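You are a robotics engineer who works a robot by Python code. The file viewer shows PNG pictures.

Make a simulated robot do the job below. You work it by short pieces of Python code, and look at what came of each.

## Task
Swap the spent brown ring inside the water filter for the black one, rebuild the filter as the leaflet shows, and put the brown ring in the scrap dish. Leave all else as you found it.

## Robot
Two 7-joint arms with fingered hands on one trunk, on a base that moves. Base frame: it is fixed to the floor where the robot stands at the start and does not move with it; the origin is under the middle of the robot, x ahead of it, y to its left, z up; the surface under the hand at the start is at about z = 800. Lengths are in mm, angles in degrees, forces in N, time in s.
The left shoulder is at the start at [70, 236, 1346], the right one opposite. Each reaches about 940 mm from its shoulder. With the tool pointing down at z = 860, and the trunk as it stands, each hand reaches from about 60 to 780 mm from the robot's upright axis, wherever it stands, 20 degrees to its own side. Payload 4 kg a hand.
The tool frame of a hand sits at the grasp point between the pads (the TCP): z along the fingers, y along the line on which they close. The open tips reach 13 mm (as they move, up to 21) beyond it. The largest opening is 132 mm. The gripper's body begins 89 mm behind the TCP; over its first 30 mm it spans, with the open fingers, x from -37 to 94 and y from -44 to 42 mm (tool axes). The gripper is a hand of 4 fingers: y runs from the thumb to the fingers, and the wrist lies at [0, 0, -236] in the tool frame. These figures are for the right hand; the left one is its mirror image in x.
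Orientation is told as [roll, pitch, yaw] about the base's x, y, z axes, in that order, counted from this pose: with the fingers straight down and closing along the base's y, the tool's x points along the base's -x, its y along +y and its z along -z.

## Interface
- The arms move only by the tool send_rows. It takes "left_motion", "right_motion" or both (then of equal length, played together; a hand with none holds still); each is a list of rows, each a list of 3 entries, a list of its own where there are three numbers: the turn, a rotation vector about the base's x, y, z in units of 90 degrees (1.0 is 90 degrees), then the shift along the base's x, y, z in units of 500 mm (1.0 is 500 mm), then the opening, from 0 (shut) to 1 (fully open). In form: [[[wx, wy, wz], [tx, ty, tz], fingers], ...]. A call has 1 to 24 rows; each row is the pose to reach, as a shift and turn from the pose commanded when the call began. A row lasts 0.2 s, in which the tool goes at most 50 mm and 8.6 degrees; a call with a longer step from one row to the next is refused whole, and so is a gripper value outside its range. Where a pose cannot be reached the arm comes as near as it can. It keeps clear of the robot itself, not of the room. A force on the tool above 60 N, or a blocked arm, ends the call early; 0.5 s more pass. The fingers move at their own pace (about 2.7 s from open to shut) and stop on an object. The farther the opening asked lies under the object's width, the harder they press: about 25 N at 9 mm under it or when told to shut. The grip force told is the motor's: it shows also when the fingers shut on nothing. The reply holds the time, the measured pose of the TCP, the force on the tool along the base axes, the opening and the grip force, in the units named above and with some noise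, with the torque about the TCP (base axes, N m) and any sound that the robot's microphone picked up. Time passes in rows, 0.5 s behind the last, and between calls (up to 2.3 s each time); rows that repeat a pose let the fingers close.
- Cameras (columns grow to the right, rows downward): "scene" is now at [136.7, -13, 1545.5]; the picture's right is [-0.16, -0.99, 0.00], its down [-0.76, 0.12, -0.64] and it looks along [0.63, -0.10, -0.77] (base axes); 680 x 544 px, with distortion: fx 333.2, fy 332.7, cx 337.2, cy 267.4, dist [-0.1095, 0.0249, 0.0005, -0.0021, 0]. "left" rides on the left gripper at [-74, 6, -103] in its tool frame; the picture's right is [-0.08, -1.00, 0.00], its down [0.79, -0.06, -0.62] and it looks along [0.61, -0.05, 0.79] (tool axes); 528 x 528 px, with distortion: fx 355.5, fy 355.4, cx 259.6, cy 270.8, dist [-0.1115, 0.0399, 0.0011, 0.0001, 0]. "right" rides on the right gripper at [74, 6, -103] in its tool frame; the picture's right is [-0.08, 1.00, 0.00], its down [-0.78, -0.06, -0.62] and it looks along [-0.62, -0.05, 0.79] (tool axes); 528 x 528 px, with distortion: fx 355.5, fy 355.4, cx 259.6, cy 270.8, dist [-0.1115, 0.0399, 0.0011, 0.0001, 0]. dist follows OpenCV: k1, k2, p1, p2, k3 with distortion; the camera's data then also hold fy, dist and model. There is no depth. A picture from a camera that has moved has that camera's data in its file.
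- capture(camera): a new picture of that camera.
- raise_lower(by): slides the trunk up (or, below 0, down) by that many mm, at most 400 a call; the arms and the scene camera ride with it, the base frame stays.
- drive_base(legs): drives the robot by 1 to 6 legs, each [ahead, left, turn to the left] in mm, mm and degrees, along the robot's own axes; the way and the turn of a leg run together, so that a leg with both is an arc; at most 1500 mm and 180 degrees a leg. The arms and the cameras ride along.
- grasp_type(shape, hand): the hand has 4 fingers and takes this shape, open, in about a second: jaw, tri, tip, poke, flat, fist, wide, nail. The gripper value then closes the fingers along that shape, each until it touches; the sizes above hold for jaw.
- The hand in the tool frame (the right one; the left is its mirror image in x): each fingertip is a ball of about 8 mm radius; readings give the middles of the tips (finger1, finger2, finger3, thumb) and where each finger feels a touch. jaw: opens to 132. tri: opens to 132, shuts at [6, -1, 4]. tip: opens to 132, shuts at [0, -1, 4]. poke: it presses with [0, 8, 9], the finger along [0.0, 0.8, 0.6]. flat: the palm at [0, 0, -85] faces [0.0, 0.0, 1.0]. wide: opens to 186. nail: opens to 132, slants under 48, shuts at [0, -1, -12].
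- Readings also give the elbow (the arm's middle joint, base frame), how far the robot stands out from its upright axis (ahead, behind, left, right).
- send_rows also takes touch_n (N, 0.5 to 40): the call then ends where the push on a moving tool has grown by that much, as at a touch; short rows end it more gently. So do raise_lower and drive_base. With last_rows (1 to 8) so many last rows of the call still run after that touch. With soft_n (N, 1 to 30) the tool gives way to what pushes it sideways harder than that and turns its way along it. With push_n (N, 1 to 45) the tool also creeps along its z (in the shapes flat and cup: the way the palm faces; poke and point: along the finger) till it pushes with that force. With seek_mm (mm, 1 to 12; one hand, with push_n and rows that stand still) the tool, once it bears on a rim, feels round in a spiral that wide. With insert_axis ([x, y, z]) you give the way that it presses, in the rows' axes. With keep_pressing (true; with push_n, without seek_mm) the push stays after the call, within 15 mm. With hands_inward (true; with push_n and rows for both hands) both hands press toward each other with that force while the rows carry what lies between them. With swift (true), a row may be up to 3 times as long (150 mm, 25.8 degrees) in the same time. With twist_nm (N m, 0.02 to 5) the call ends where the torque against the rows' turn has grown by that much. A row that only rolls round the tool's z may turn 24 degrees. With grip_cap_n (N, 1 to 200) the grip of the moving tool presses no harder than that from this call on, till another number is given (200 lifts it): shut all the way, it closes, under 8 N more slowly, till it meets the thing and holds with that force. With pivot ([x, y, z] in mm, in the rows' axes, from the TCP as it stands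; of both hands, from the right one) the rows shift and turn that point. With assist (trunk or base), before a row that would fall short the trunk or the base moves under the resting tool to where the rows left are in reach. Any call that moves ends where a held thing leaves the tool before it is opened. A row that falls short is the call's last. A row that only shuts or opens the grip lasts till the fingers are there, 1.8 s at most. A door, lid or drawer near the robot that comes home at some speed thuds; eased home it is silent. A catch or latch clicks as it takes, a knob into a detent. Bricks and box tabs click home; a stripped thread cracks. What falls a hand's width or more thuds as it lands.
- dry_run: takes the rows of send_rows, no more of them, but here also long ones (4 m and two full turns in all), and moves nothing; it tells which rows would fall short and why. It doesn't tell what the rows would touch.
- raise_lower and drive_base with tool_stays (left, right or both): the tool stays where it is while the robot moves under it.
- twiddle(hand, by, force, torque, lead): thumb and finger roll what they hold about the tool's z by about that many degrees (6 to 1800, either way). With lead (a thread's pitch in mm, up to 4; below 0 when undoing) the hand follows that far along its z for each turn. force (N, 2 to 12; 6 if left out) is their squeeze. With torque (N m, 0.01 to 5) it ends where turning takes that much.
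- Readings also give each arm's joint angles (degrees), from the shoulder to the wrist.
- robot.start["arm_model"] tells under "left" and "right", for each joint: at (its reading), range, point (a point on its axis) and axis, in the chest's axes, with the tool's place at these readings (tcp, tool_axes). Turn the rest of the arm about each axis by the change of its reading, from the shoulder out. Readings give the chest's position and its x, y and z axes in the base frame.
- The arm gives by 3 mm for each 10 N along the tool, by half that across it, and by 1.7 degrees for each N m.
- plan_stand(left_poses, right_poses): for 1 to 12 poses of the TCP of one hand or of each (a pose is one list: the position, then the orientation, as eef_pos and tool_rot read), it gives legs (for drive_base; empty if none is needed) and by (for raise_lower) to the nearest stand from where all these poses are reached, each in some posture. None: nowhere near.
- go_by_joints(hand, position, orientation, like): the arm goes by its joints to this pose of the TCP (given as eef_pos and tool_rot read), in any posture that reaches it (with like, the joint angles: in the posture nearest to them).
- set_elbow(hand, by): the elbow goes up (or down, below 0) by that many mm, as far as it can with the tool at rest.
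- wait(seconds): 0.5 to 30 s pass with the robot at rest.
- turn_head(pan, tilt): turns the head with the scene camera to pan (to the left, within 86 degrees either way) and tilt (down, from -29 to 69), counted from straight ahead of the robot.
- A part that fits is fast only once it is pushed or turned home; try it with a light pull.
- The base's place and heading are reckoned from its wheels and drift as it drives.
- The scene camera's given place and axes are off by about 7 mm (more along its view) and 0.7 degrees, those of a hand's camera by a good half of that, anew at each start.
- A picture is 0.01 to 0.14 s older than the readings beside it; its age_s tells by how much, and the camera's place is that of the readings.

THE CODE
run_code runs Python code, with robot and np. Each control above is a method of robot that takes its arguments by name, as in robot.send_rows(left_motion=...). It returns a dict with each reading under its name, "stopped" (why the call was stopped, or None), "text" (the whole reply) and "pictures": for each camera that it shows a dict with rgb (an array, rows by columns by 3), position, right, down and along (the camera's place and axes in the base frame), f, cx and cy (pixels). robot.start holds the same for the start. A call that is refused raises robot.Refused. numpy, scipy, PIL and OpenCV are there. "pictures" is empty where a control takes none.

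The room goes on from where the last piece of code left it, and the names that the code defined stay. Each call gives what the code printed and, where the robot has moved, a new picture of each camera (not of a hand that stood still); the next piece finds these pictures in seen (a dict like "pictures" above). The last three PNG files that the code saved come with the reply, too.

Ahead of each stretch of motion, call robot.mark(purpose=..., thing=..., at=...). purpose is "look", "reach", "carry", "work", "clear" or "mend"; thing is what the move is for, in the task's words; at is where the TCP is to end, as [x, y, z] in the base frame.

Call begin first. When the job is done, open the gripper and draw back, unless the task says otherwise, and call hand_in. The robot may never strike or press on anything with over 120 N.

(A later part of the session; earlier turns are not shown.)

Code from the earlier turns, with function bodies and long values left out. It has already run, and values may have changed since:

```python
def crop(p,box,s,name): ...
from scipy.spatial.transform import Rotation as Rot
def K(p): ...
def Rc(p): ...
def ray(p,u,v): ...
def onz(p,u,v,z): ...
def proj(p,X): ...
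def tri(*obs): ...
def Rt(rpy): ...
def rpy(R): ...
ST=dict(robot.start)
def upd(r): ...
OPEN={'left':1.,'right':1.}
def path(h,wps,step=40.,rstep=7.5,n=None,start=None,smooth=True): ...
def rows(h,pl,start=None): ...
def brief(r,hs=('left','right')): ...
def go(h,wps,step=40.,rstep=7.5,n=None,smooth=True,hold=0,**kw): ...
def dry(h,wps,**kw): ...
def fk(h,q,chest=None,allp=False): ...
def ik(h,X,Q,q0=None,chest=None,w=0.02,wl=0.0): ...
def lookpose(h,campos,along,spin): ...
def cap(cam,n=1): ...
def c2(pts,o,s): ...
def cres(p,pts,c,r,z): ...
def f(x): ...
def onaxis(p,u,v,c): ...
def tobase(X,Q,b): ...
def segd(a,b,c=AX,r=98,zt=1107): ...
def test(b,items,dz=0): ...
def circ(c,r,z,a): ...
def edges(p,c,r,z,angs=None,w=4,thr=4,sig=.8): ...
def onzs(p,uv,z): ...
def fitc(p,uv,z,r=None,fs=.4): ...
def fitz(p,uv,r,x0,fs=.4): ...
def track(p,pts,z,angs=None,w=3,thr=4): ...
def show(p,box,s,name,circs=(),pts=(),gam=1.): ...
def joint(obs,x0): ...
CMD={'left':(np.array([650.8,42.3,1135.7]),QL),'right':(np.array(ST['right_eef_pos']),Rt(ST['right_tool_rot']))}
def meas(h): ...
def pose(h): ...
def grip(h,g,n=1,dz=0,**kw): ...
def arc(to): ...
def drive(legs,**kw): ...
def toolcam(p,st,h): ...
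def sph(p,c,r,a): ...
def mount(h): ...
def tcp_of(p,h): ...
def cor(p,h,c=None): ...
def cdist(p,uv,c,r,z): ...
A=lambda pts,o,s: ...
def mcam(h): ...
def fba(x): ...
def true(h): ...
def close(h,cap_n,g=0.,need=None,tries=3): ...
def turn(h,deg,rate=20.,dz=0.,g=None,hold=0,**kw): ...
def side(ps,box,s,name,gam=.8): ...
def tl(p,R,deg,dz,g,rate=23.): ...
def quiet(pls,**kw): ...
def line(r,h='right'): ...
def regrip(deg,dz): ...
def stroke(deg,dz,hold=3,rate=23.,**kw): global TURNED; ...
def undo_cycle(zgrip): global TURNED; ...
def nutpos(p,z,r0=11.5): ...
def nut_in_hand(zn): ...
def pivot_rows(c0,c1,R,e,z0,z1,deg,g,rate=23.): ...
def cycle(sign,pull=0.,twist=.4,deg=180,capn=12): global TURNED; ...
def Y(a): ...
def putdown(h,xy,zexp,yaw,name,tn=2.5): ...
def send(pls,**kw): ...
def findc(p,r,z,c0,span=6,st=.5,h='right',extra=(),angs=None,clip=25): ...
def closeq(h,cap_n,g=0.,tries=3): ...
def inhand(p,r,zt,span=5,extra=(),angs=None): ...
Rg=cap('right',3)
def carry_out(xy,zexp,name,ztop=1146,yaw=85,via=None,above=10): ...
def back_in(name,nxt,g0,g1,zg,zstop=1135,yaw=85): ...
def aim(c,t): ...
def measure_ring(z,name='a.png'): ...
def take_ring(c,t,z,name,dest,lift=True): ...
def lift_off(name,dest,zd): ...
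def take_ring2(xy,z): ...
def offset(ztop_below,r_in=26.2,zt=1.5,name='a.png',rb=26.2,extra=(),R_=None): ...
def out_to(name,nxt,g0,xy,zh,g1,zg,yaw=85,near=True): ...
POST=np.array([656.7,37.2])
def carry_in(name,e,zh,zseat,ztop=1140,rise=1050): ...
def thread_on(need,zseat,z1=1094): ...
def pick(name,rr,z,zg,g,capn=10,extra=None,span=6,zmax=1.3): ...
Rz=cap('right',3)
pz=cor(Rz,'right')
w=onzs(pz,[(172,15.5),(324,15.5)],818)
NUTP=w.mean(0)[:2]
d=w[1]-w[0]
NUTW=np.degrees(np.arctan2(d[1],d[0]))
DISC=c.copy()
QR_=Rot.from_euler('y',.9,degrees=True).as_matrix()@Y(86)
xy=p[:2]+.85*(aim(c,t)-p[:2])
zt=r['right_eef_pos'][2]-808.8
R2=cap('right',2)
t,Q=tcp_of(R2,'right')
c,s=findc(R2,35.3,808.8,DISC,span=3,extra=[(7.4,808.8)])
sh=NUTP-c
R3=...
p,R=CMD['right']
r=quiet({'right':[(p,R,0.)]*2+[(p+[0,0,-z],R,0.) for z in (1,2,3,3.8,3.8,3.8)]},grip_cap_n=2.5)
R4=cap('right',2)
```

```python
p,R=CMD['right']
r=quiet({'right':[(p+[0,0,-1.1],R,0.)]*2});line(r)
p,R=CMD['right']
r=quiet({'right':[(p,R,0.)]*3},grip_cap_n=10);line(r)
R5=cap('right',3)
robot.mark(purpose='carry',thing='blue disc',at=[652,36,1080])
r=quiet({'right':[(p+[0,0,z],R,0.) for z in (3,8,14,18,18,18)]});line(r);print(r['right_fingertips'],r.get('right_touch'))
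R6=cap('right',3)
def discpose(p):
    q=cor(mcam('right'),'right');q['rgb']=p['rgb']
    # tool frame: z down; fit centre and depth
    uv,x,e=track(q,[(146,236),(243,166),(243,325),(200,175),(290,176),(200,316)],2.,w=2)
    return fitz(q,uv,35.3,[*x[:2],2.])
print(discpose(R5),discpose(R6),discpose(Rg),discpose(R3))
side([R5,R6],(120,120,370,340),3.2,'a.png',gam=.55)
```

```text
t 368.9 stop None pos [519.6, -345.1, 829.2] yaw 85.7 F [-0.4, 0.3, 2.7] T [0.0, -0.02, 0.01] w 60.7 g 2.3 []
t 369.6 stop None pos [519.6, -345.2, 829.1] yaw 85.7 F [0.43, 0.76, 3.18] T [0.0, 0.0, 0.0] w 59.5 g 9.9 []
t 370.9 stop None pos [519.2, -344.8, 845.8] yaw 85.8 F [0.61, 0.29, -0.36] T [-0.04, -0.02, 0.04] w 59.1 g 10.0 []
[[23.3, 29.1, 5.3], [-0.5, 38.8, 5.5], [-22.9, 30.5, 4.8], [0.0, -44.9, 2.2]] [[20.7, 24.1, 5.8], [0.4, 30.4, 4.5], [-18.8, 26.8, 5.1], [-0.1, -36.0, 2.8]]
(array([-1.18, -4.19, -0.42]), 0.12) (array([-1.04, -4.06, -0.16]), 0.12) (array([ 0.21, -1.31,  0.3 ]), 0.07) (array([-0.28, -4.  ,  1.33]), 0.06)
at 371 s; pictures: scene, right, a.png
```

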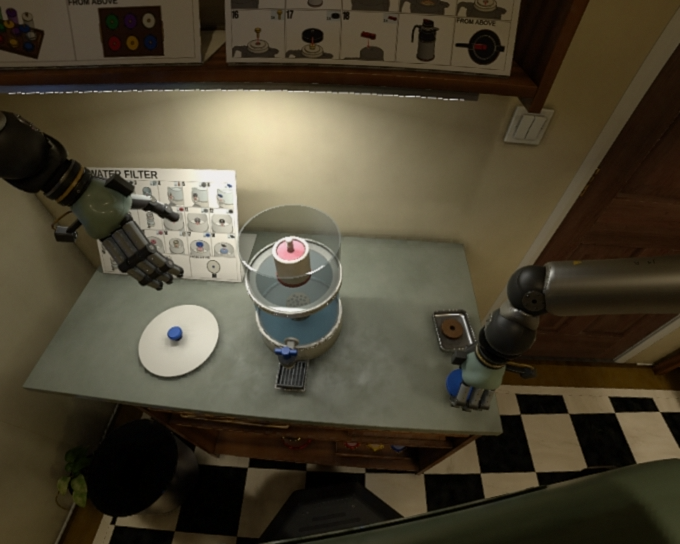

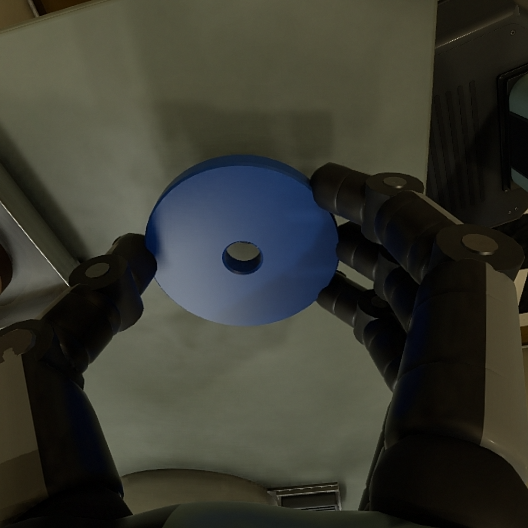

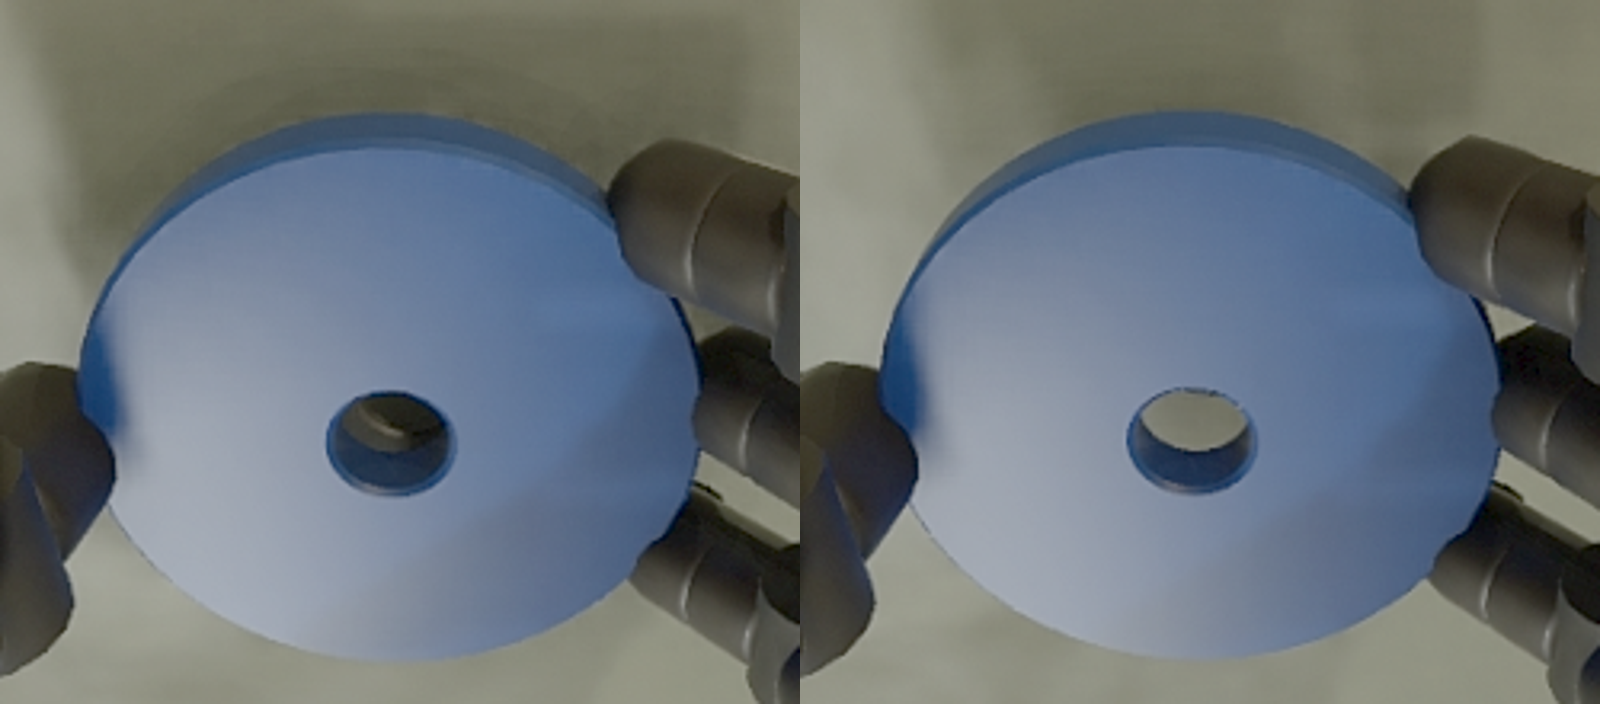

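```python
p,R=CMD['right']
r=quiet({'right':path('right',[([605,-185,848],None)],step=30)+[(np.array([605,-185,848.]),R,0.)]*2});line(r);print(r['right_fingertips'],r.get('right_touch'))
R7=cap('right',3);print(discpose(R6),discpose(R7))
side([R6,R7],(120,120,370,340),3.2,'a.png',gam=.55)
```

```text
t 373.1 stop None pos [602.7, -186.2, 847.4] yaw 85.8 F [0.49, 0.03, -0.2] T [-0.02, 0.02, 0.02] w 59.1 g 10.0 []
[[23.3, 29.1, 5.3], [-0.5, 38.8, 5.5], [-22.9, 30.5, 4.8], [0.0, -44.9, 2.2]] [[19.5, 24.2, 4.7], [0.3, 31.3, 4.9], [-19.4, 27.6, 4.6], [0.0, -37.0, 2.8]]
(array([-1.04, -4.06, -0.16]), 0.12) (array([-0.95, -4.15, -0.21]), 0.11)
at 373 s; pictures: scene, right, a.png
```

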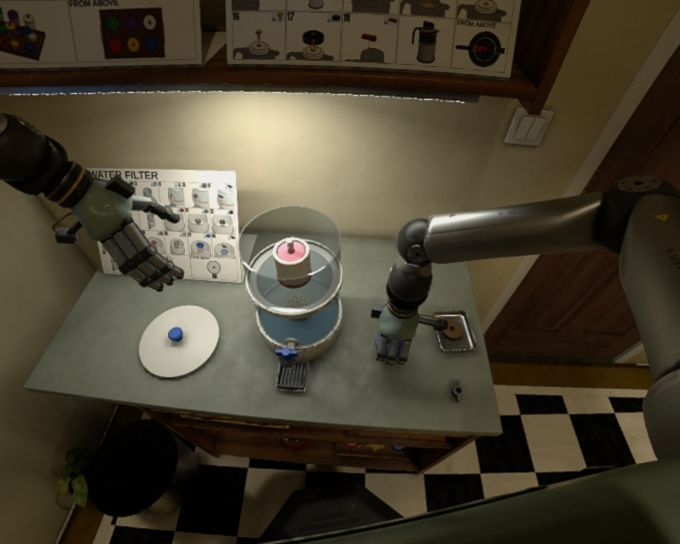

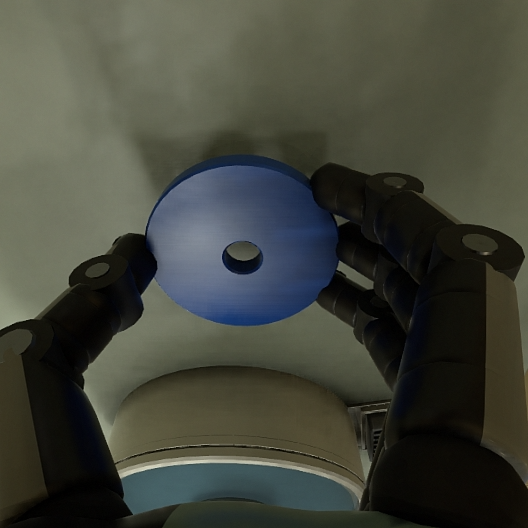

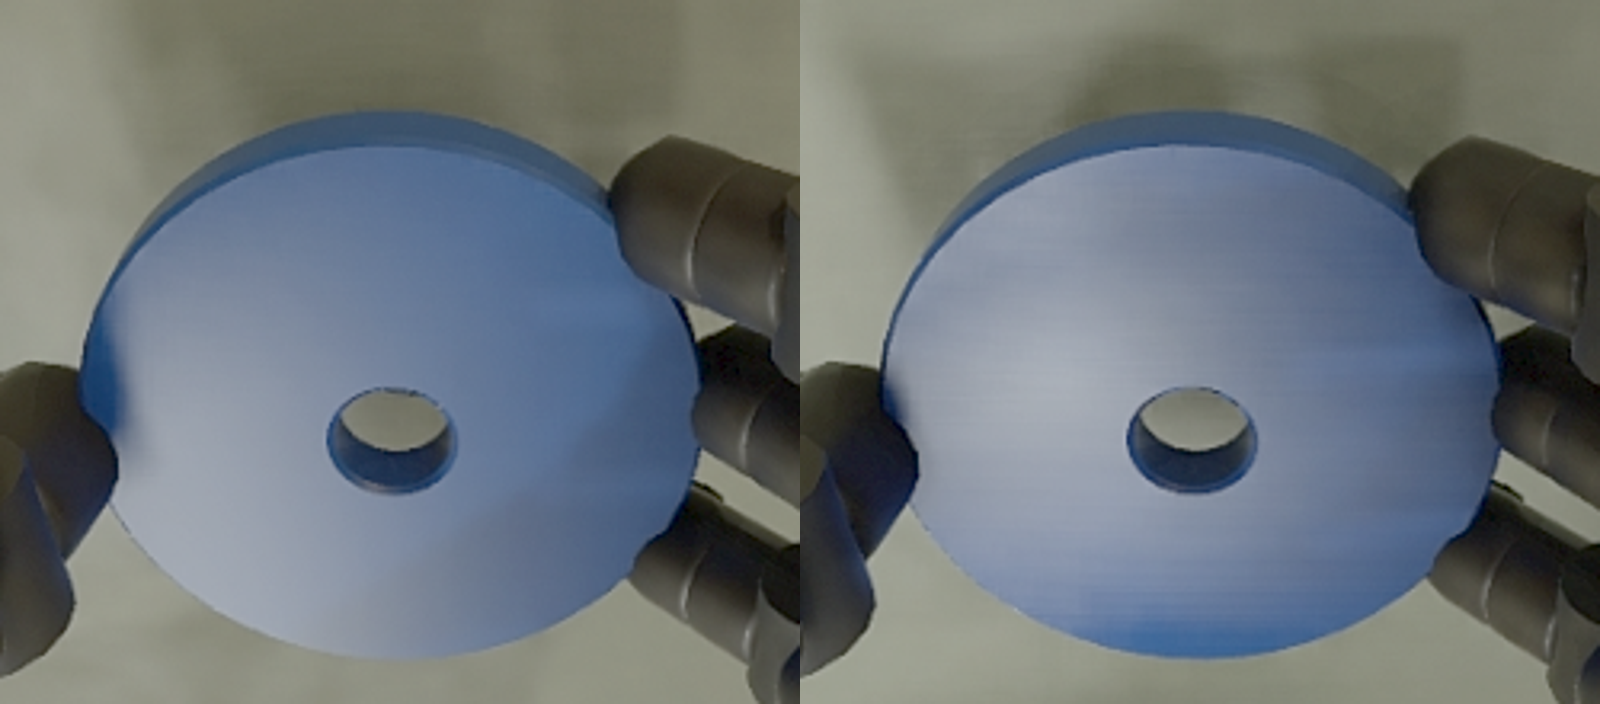

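```python
p,R=CMD['right'];e=np.array([-1.9,-4.2]);xy=POST+[.3,.3]-(R@np.r_[e,0])[:2]
wp=[([610,-175,1000],None),([620,-135,1128],None),([*(xy+[-5,-25]),1138],None),([*xy,1134],None)]
pl=path('right',wp,step=32);pl+=path('right',[([*xy,1114],None)],step=8,start=pl[-1][:2],smooth=False);pl+=[pl[-1]]
r=quiet({'right':pl});line(r)
Rs=cap('right',3);t,Q=tcp_of(Rs,'right');zt=1.3;print(discpose(Rs))
ch,s1=findc(Rs,35.3,t[2]-zt,t[:2]+[4,1],span=5,extra=[(7.4,t[2]-zt)])
cb,s3=findc(Rs,35.6,1004,t[:2]+[4,1],span=6,angs=np.arange(215,320,3),extra=[(34.2,1070.6)])
print(t,'held',ch,s1,'below',cb,s3,cb-ch)
show(cor(Rs,'right'),(135,60,360,330),4.5,'a.png',circs=[(*ch,35.3,t[2]-zt),(*ch,7.4,t[2]-zt),(*cb,35.6,1004),(*cb,34.2,1070.6),(*cb,4.7,1099)],gam=.8)
Lv=cap('left',4);show(Lv,(190,220,340,380),6,'b.png',gam=.8)
```

```text
t 377.9 stop None pos [649.9, 35.4, 1114.6] yaw 85.8 F [-0.1, -0.5, -0.8] T [0.0, -0.01, 0.0] w 59.1 g 9.6 []
(array([-1.04, -4.17, -0.25]), 0.11)
[ 652.14   35.45 1113.51] held [656.51  37.07] 23.6 below [659.76  36.2 ] 23.9 [ 3.25 -0.88]
at 378 s; pictures: scene, right, a.png, b.png
```

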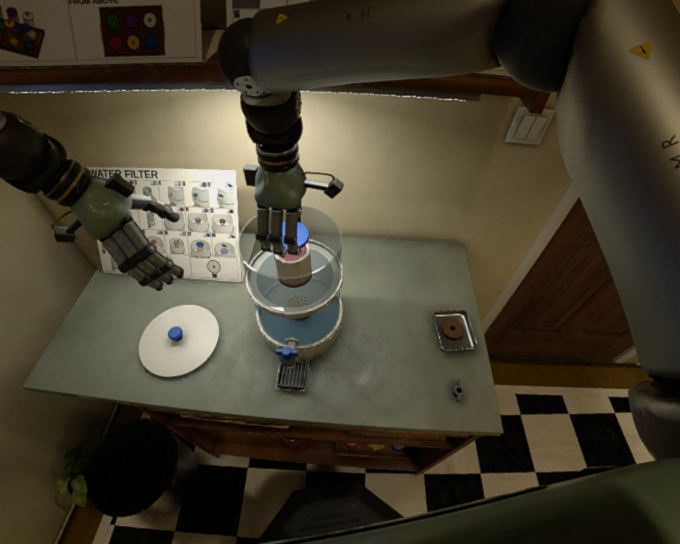

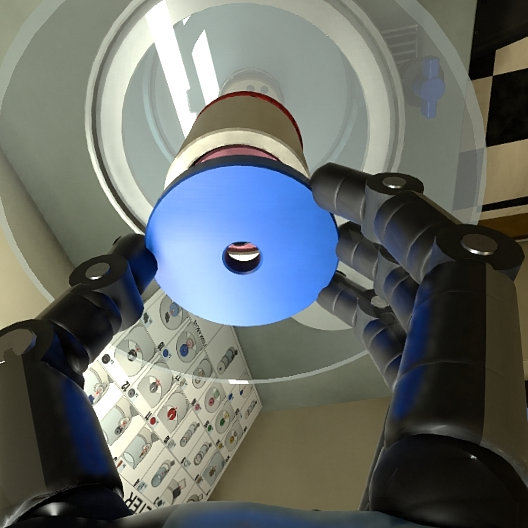

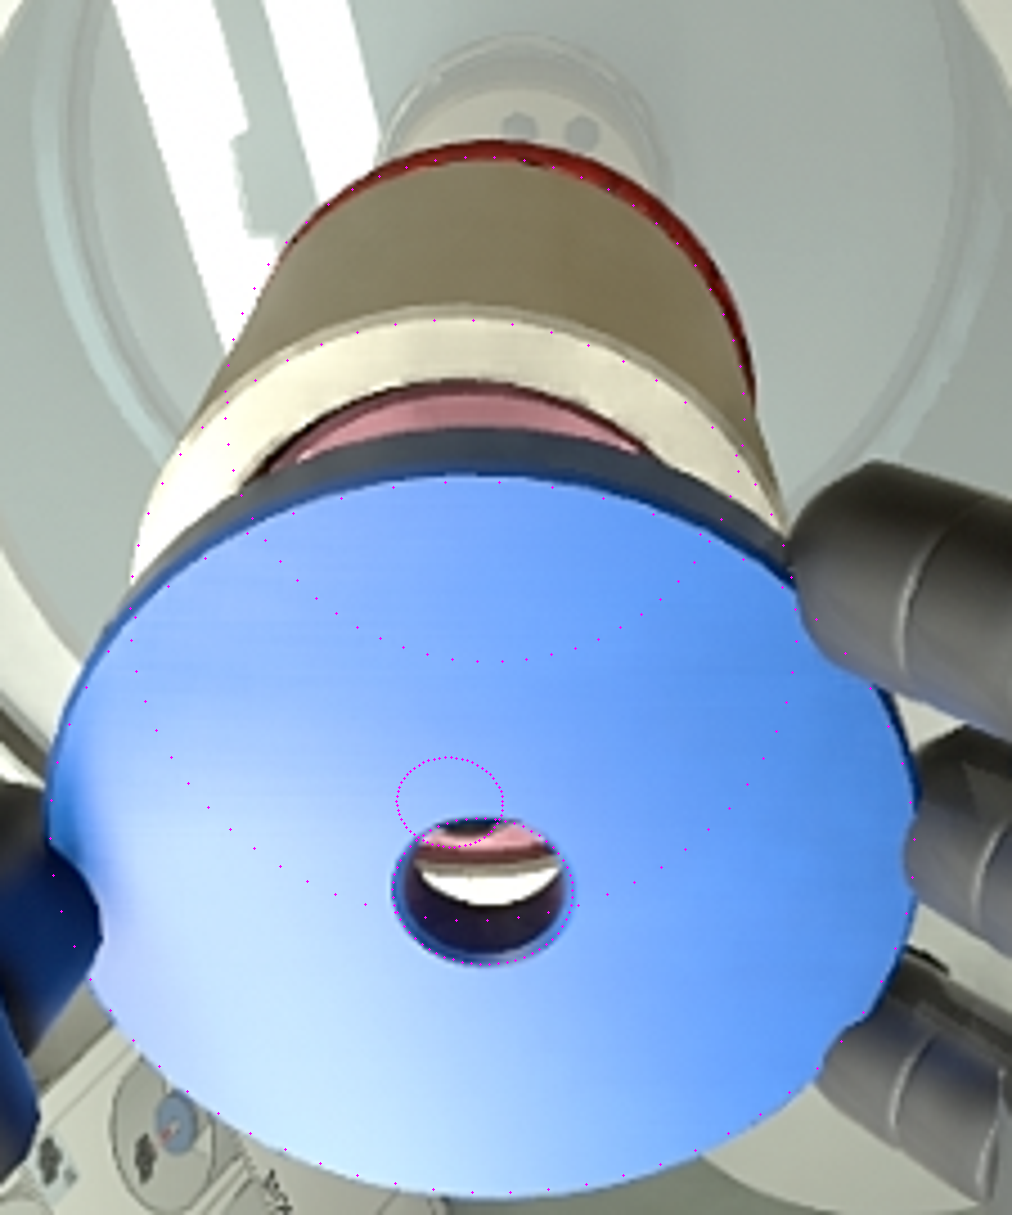

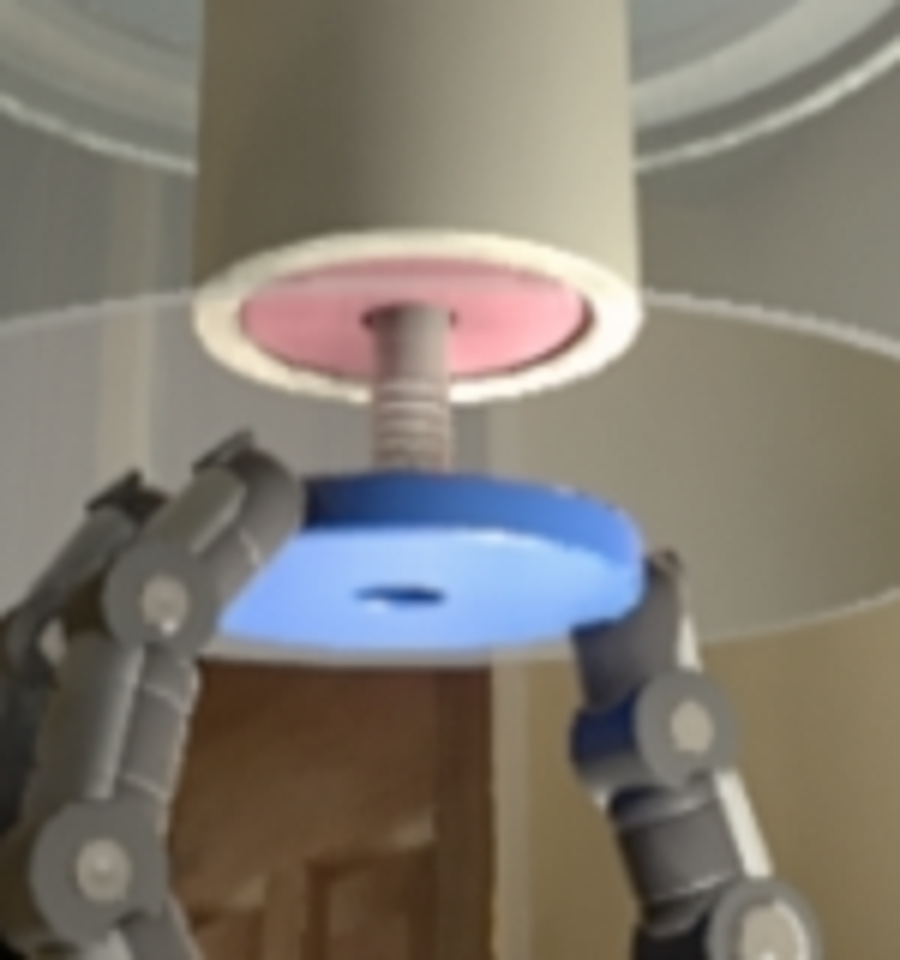

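```python
p,R=CMD['right'];xy=p[:2]+[1.8,-.7]
pl=[(np.r_[xy,1112.5],R,0.),(np.r_[xy,1111],R,0.)];pl+=path('right',[([*xy,1074],None)],step=2.6,smooth=False,start=pl[-1][:2])
r=quiet({'right':pl},touch_n=3);line(r);print(CMD['right'][0])
Lv=cap('left',4);show(Lv,(190,220,340,380),6,'b.png',gam=.8)
```

```text
t 381.7 stop stopped in row 17 (right hand): the force on the tool changed by as much as was asked; the commanded pose now lies on the row's line, as far along as the tool got pos [650.9, 34.2, 1079.3] yaw 85.8 F [0.4, 2.0, 0.5] T [-0.01, 0.0, 0.0] w 58.4 g 9.9 []
[ 654.48   35.2  1079.3 ]
at 382 s; pictures: scene, right, b.png
```

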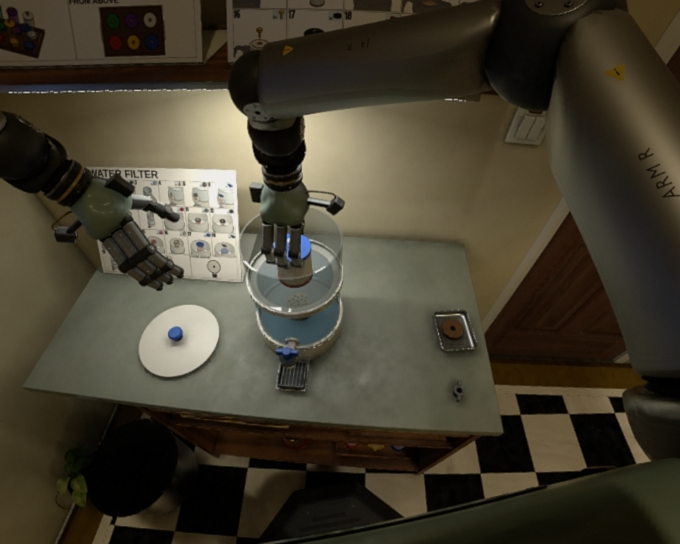

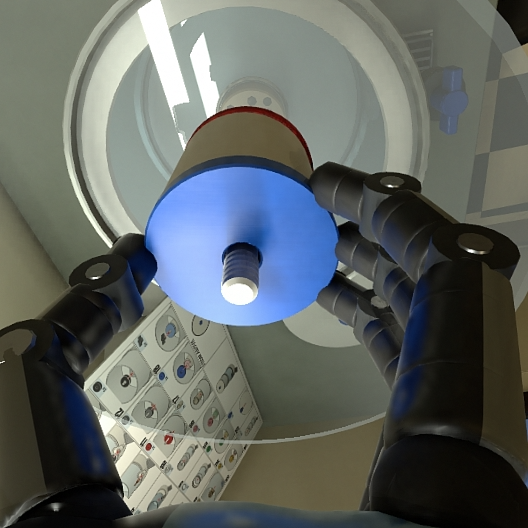

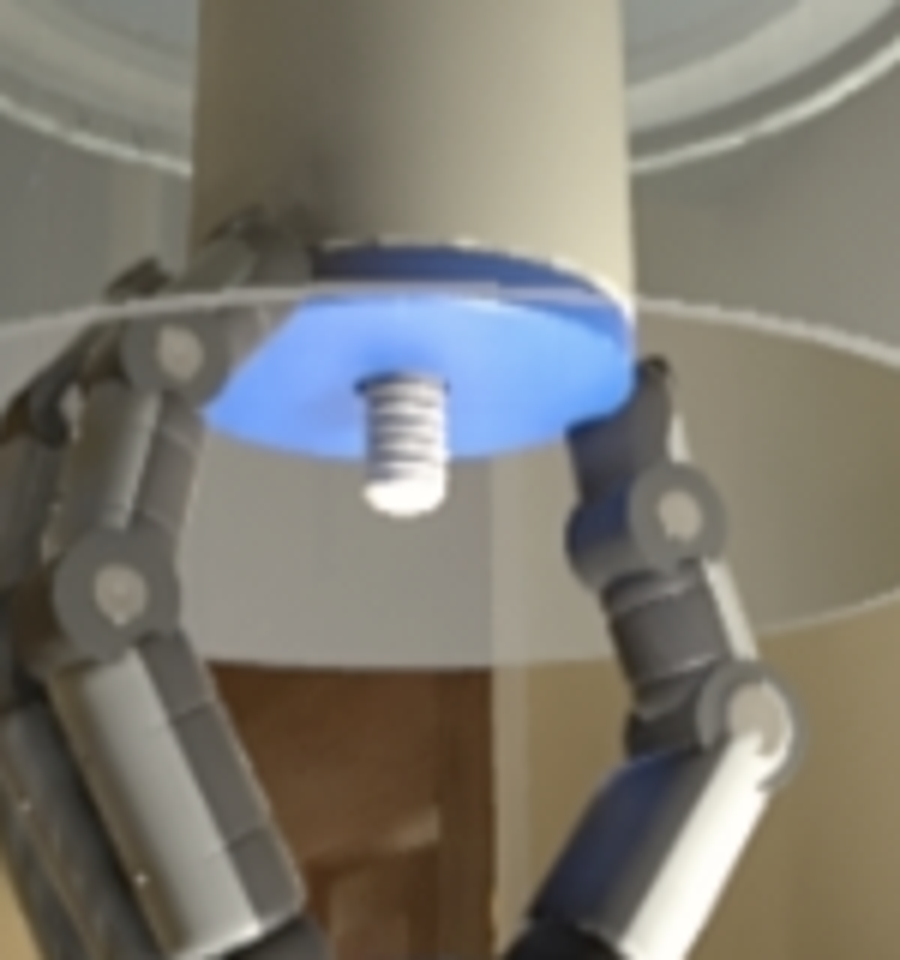

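```python
p,R=CMD['right']
robot.mark(purpose='clear',thing='blue disc',at=[p[0],p[1],1135])
r=quiet({'right':[(p,R,.64)]});line(r)
robot.mark(purpose='reach',thing='wing nut',at=[*NUTP,816])
xy=NUTP+[2.3,.5]+[-.2,-1.4]
wp=[([p[0],p[1],1105],None,.64),([p[0],p[1],1137],Y(90),.6),([595,-135,1130],Y(125),.4),([*xy,950],Y(165),.33),([*xy,848],Y(171.3),.33)]
r=quiet({'right':path('right',wp,step=42)});line(r)
Rn3=cap('right',3);pn=cor(Rn3,'right');t,Q=tcp_of(Rn3,'right')
c,s=findc(Rn3,11.5,817,NUTP,span=6,extra=[(6.6,817)]);print(c,s,t)
show(pn,(200,140,310,270),8,'a.png',circs=[(*c,11.5,817),(*c,6.6,817)],gam=.5)
Lx=cap('left',4);show(Lx,(190,170,340,330),6,'b.png',gam=.8)
```

```text
t 383.4 stop None pos [650.8, 33.9, 1079.2] yaw 85.8 F [0.17, 0.61, 0.21] T [0.02, 0.0, 0.0] w 85.0 g 0.0 []
t 387.9 stop None pos [522.6, -346.3, 848.0] yaw 171.4 F [-0.4, -0.8, 0.2] T [0.01, 0.01, -0.01] w 44.1 g 0.0 []
[ 522.31 -341.77] 16.1 [ 522.32 -346.3   847.83]
at 388 s; pictures: scene, right, a.png, b.png
```

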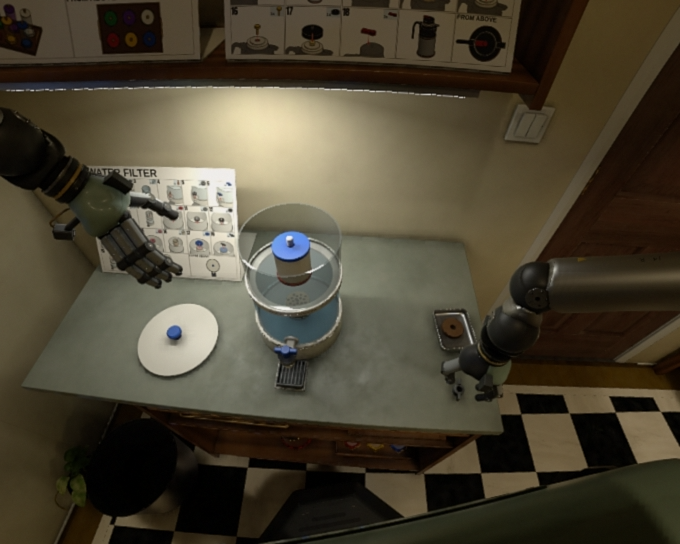

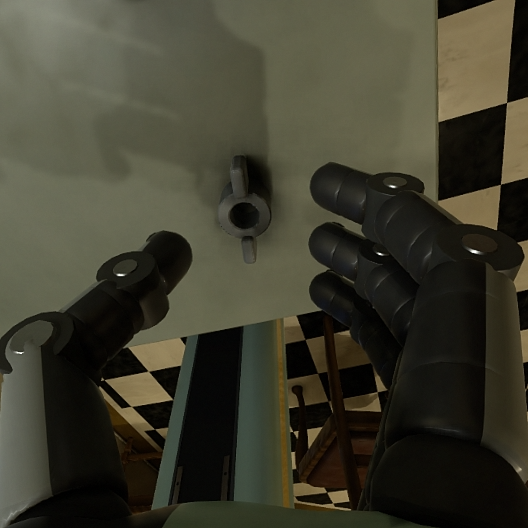

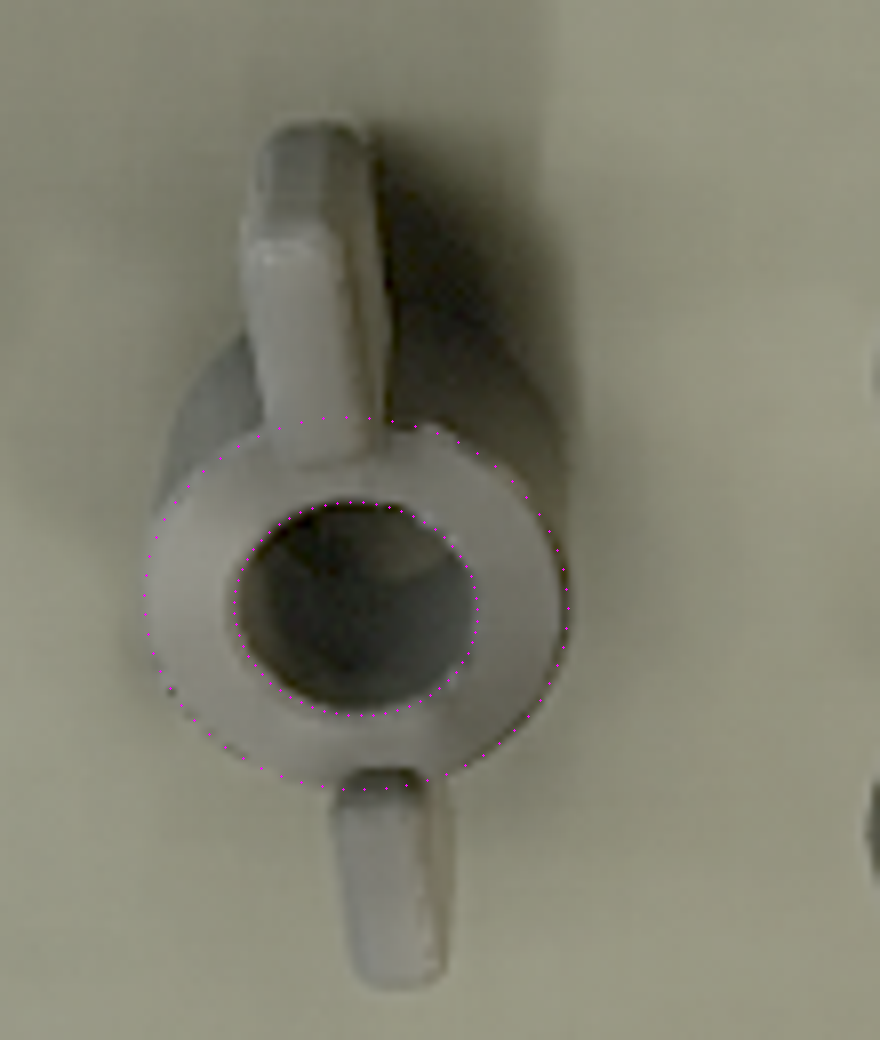

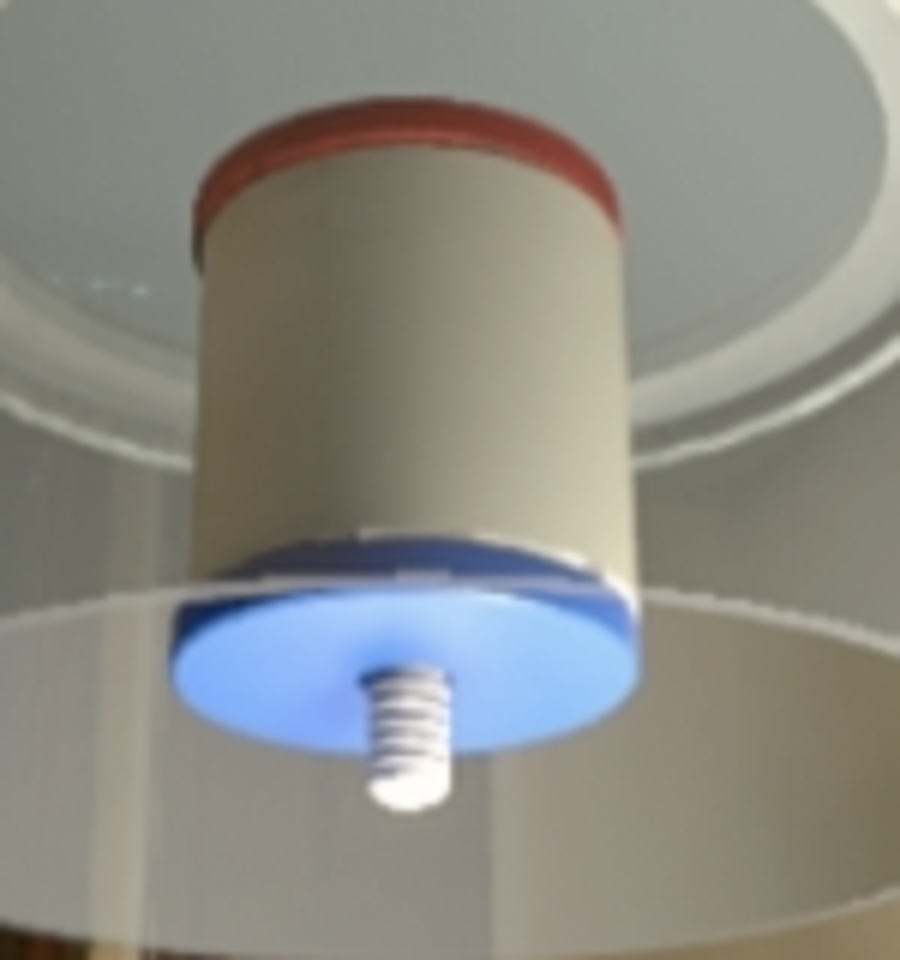

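```python
w=onzs(pn,A([(295,240),(398,985)],(200,140),8),818.3);d=w[1]-w[0];wy=np.degrees(np.arctan2(d[1],d[0]))%360;print(wy)
p,R=CMD['right'];xy=p[:2]+.8*(aim(c,t)-p[:2])
r=quiet({'right':path('right',[([*xy,830],Y(wy)),([*xy,816],None,.30)],step=14)});line(r)
if r['right_eef_pos'][2]>817.6:
    r=quiet({'right':[(np.r_[xy,816-(r['right_eef_pos'][2]-816)],Y(wy),.30)]});line(r)
r=closeq('right',12);zn=r['right_eef_pos'][2]
R2=cap('right',2);e,s=inhand(R2,11.5,zn-817,extra=[(6.6,zn-817)]);print(e,s,zn)
if ST['right_grip_force']>8 and np.linalg.norm(e)<4.5:
    p,R=CMD['right'];xy=POST+[2.,.6]-(Y(260)@np.r_[e,0])[:2]
    robot.mark(purpose='carry',thing='wing nut',at=[*xy,1105])
    wp=[([p[0],p[1],845],None),([525,-335,950],Y(185)),([598,-135,1132],Y(228)),([*(xy+[-8,-25]),1142],Y(255)),([*xy,1139],Y(260))]
    pl=path('right',wp,step=38);pl+=path('right',[([*xy,1121],None)],step=9,start=pl[-1][:2],smooth=False);pl+=[pl[-1]]
    r=quiet({'right':pl});line(r);print(r['right_joint angles'])
    Rs=cap('right',3);t,Q=tcp_of(Rs,'right');zt=zn-817
    ch,s1=findc(Rs,11.5,t[2]-zt,t[:2],span=5,extra=[(6.6,t[2]-zt)])
    cb,s3=findc(Rs,35.3,1078.6,t[:2],span=7)
    print(t,'held',ch,s1,'below',cb,s3,cb-ch)
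    show(cor(Rs,'right'),(160,90,340,320),5,'a.png',circs=[(*ch,11.5,t[2]-zt),(*cb,35.3,1078.6),(*cb,7.4,1078.6),(*cb,4.7,1099)],gam=.8)
    Lv=cap('left',4);show(Lv,(200,250,320,360),8,'b.png',gam=.8)
```

```text
172.39915549376917
t 389.1 stop None pos [521.9, -343.7, 816.7] yaw 172.3 F [0.0, -0.3, -0.4] T [-0.03, 0.01, -0.01] w 39.9 g 0.2 []
t 391.9 stop None pos [521.8, -343.7, 816.8] yaw 172.3 F [0.04, -0.44, 0.17] T [-0.02, -0.01, -0.01] w 13.4 g 11.9 []
[[22.3, 7.1, 5.2], [0.1, 15.4, 5.0], [-23.1, 6.9, 4.9], [0.5, -18.8, 2.5]] [[18.0, 2.3, 5.2], [-1.7, 9.6, 5.2], [-22.8, 0.8, 4.8], [-2.9, -13.1, 3.3]]
[-4.63 -2.53] 12.6 816.8
at 392 s; pictures: scene, right
```

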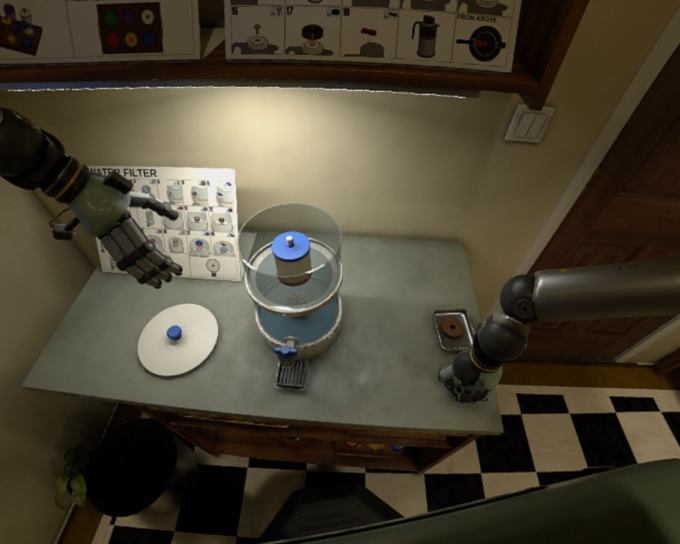

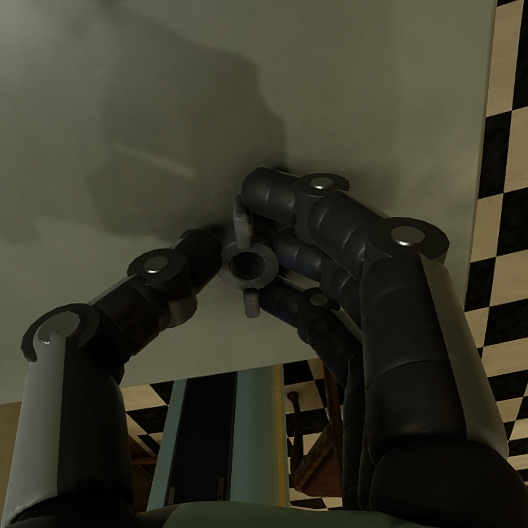

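```python
p,R=CMD['right']
robot.mark(purpose='mend',thing='wing nut: centre the grip',at=list(p))
r=quiet({'right':[(p,R,.26)]});line(r)
R_=cap('right',3);t,Q=tcp_of(R_,'right');c,s=findc(R_,11.5,817,t[:2]+(Q@[-4.6,-2.5,0])[:2],span=4,extra=[(6.6,817)]);print(c,s,t,Q.T@np.r_[c-t[:2],0])
show(cor(R_,'right'),(190,180,310,330),7,'a.png',circs=[(*c,11.5,817),(*c,6.6,817)],gam=.5)
```

```text
t 393.4 stop None pos [521.9, -343.7, 816.8] yaw 172.3 F [0.08, 0.15, 0.27] T [0.0, 0.02, -0.03] w 36.3 g 0.0 []
[ 519.73 -339.35] 15.0 [ 523.21 -342.32  815.68] [-3.84 -2.48  0.  ]
at 393 s; pictures: scene, right, a.png
```

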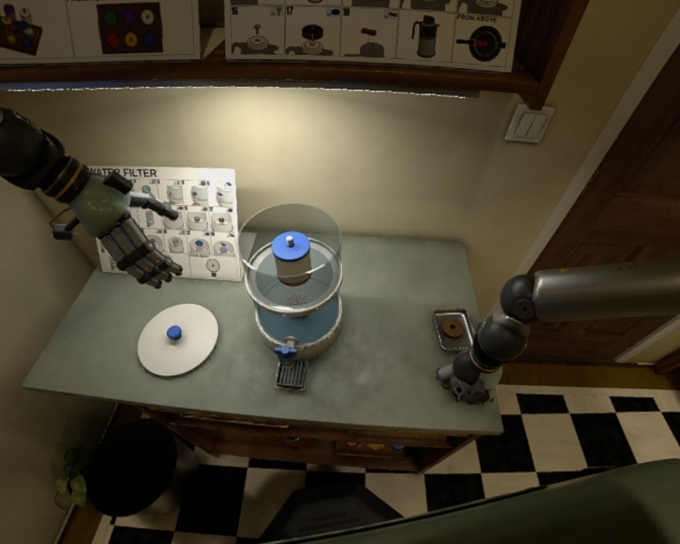

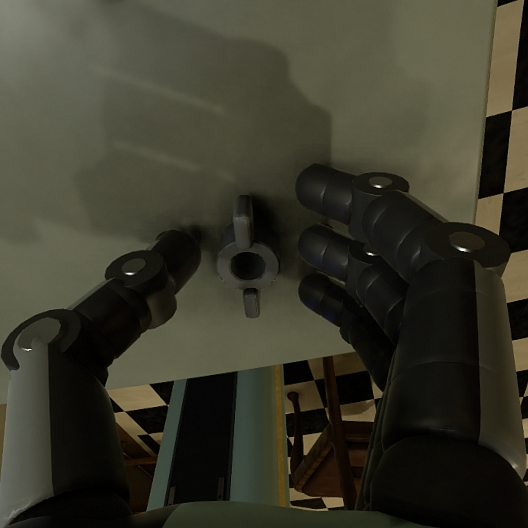

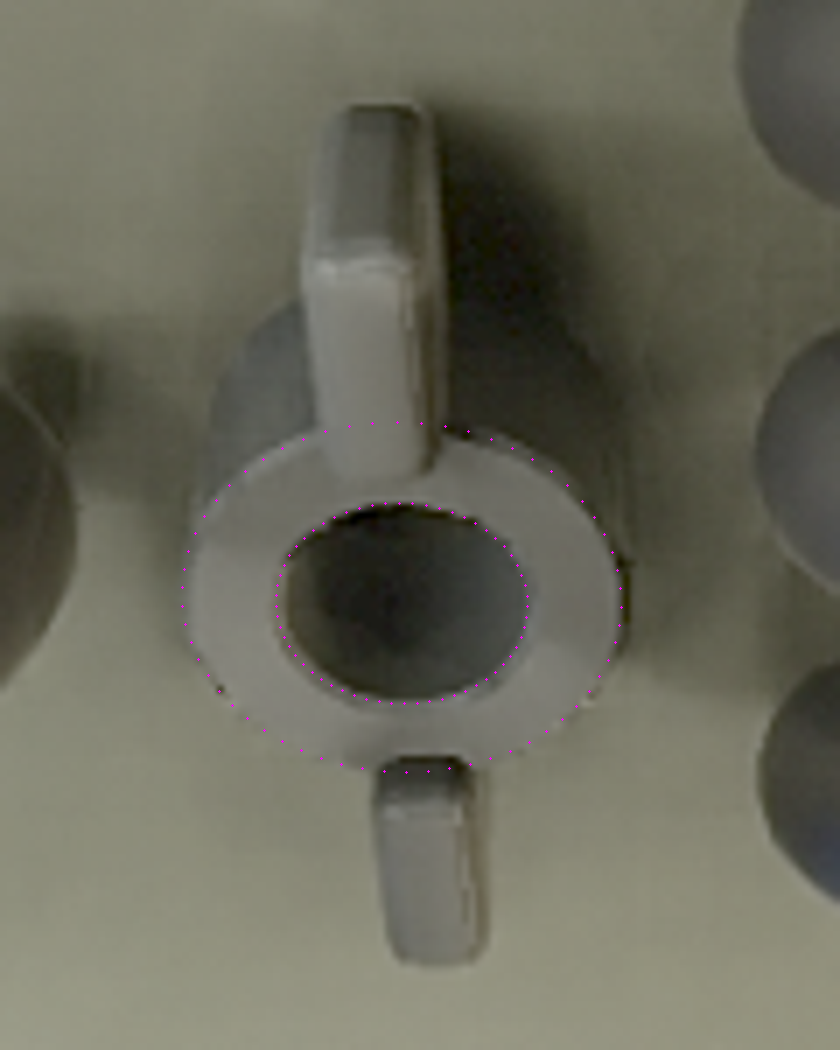

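```python
p,R=CMD['right'];q=p+R@np.array([-4.3,-1.0,0])
r=quiet({'right':[(q,R,.26)]*2});line(r)
R_=cap('right',2);e,s=inhand(R_,11.5,-.6,extra=[(6.6,-.6)]);print('before',e,s)
if abs(e[0])>1.2:
    q=q+R@np.array([e[0]*.8,0,0]);r=quiet({'right':[(q,R,.26)]});line(r)
    R_=cap('right',2);e,s=inhand(R_,11.5,-.6,extra=[(6.6,-.6)]);print('before',e,s)
r=closeq('right',9);zn=r['right_eef_pos'][2]
R2=cap('right',2);e,s=inhand(R2,11.5,-.6,extra=[(6.6,-.6)]);print(e,s,zn)
```

```text
t 393.9 stop None pos [518.6, -342.1, 816.7] yaw 172.3 F [1.3, -0.1, -1.4] T [-0.05, 0.0, 0.0] w 35.7 g 0.1 []
before [ 0.79 -1.62] 15.1
t 396.3 stop None pos [519.1, -342.3, 816.7] yaw 172.3 F [-0.02, 0.05, 0.12] T [-0.01, 0.01, 0.0] w 15.9 g 8.6 []
[[23.0, 10.3, 4.7], [0.2, 17.9, 4.3], [-22.6, 6.1, 5.1], [0.0, -19.4, 3.6]] [[23.0, 4.9, 5.6], [-1.3, 11.1, 4.0], [-21.9, 0.2, 5.1], [0.0, -12.2, 3.3]]
[-0.09 -1.63] 13.5 816.7
at 396 s; pictures: scene, right
```

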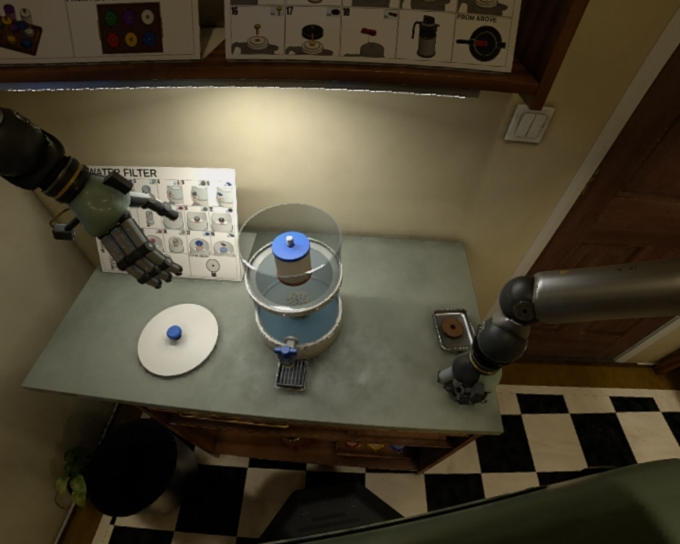

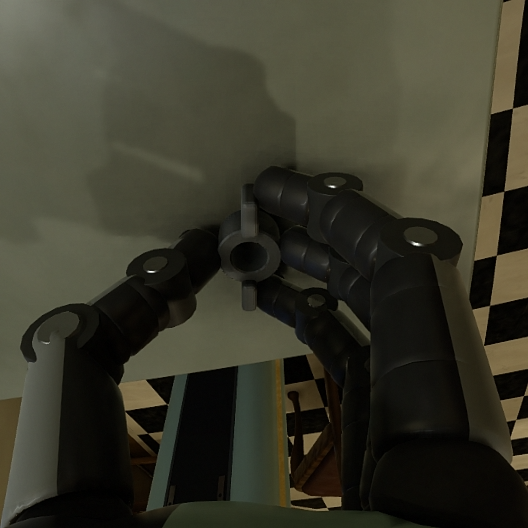

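```python
p,R=CMD['right'];xy=POST+[2.,.6]-(Y(260)@np.r_[e,0])[:2]
robot.mark(purpose='carry',thing='wing nut',at=[*xy,1105])
r=quiet({'right':path('right',[([p[0],p[1],840],None),([565,-240,860],Y(200))],step=30)});line(r)
R3=cap('right',2);e2,s=inhand(R3,11.5,-.6,extra=[(6.6,-.6)]);print(e2,s)
if not r['stopped'] and np.linalg.norm(e2-e)<1.2:
    wp=[([580,-200,960],Y(215)),([602,-135,1132],Y(238)),([*(xy+[-8,-25]),1142],Y(257)),([*xy,1139],Y(260))]
    pl=path('right',wp,step=36);pl+=path('right',[([*xy,1121],None)],step=9,start=pl[-1][:2],smooth=False);pl+=[pl[-1]]
    r=quiet({'right':pl});line(r);print(r['right_joint angles'])
    Rs=cap('right',3);t,Q=tcp_of(Rs,'right');zt=-.6
    ch,s1=findc(Rs,11.5,t[2]-zt,t[:2],span=5,extra=[(6.6,t[2]-zt)])
    cb,s3=findc(Rs,35.3,1078.6,t[:2],span=7)
    print(t,'held',ch,s1,'below',cb,s3,cb-ch)
    show(cor(Rs,'right'),(160,90,340,320),5,'a.png',circs=[(*ch,11.5,t[2]-zt),(*cb,35.3,1078.6),(*cb,7.4,1078.6),(*cb,4.7,1099)],gam=.8)
    Lv=cap('left',4);show(Lv,(200,250,320,360),8,'b.png',gam=.8)
```

```text
t 398.2 stop None pos [561.7, -241.1, 861.5] yaw -160.1 F [-0.6, 0.3, -0.3] T [-0.01, -0.02, 0.01] w 15.2 g 9.6 []
[-0.   -1.46] 16.0
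t 402.9 stop None pos [658.4, 37.2, 1122.5] yaw -100.2 F [0.3, 0.5, -0.5] T [-0.02, -0.01, 0.02] w 14.8 g 8.7 []
[120.6, 0.1, -122.1, 77.0, -65.4, 36.6, -167.5]
[ 659.4    37.24 1121.18] held [657.9   37.87] 22.5 below [655.78  36.99] 15.2 [-2.12 -0.88]
at 403 s; pictures: scene, right, a.png, b.png
```

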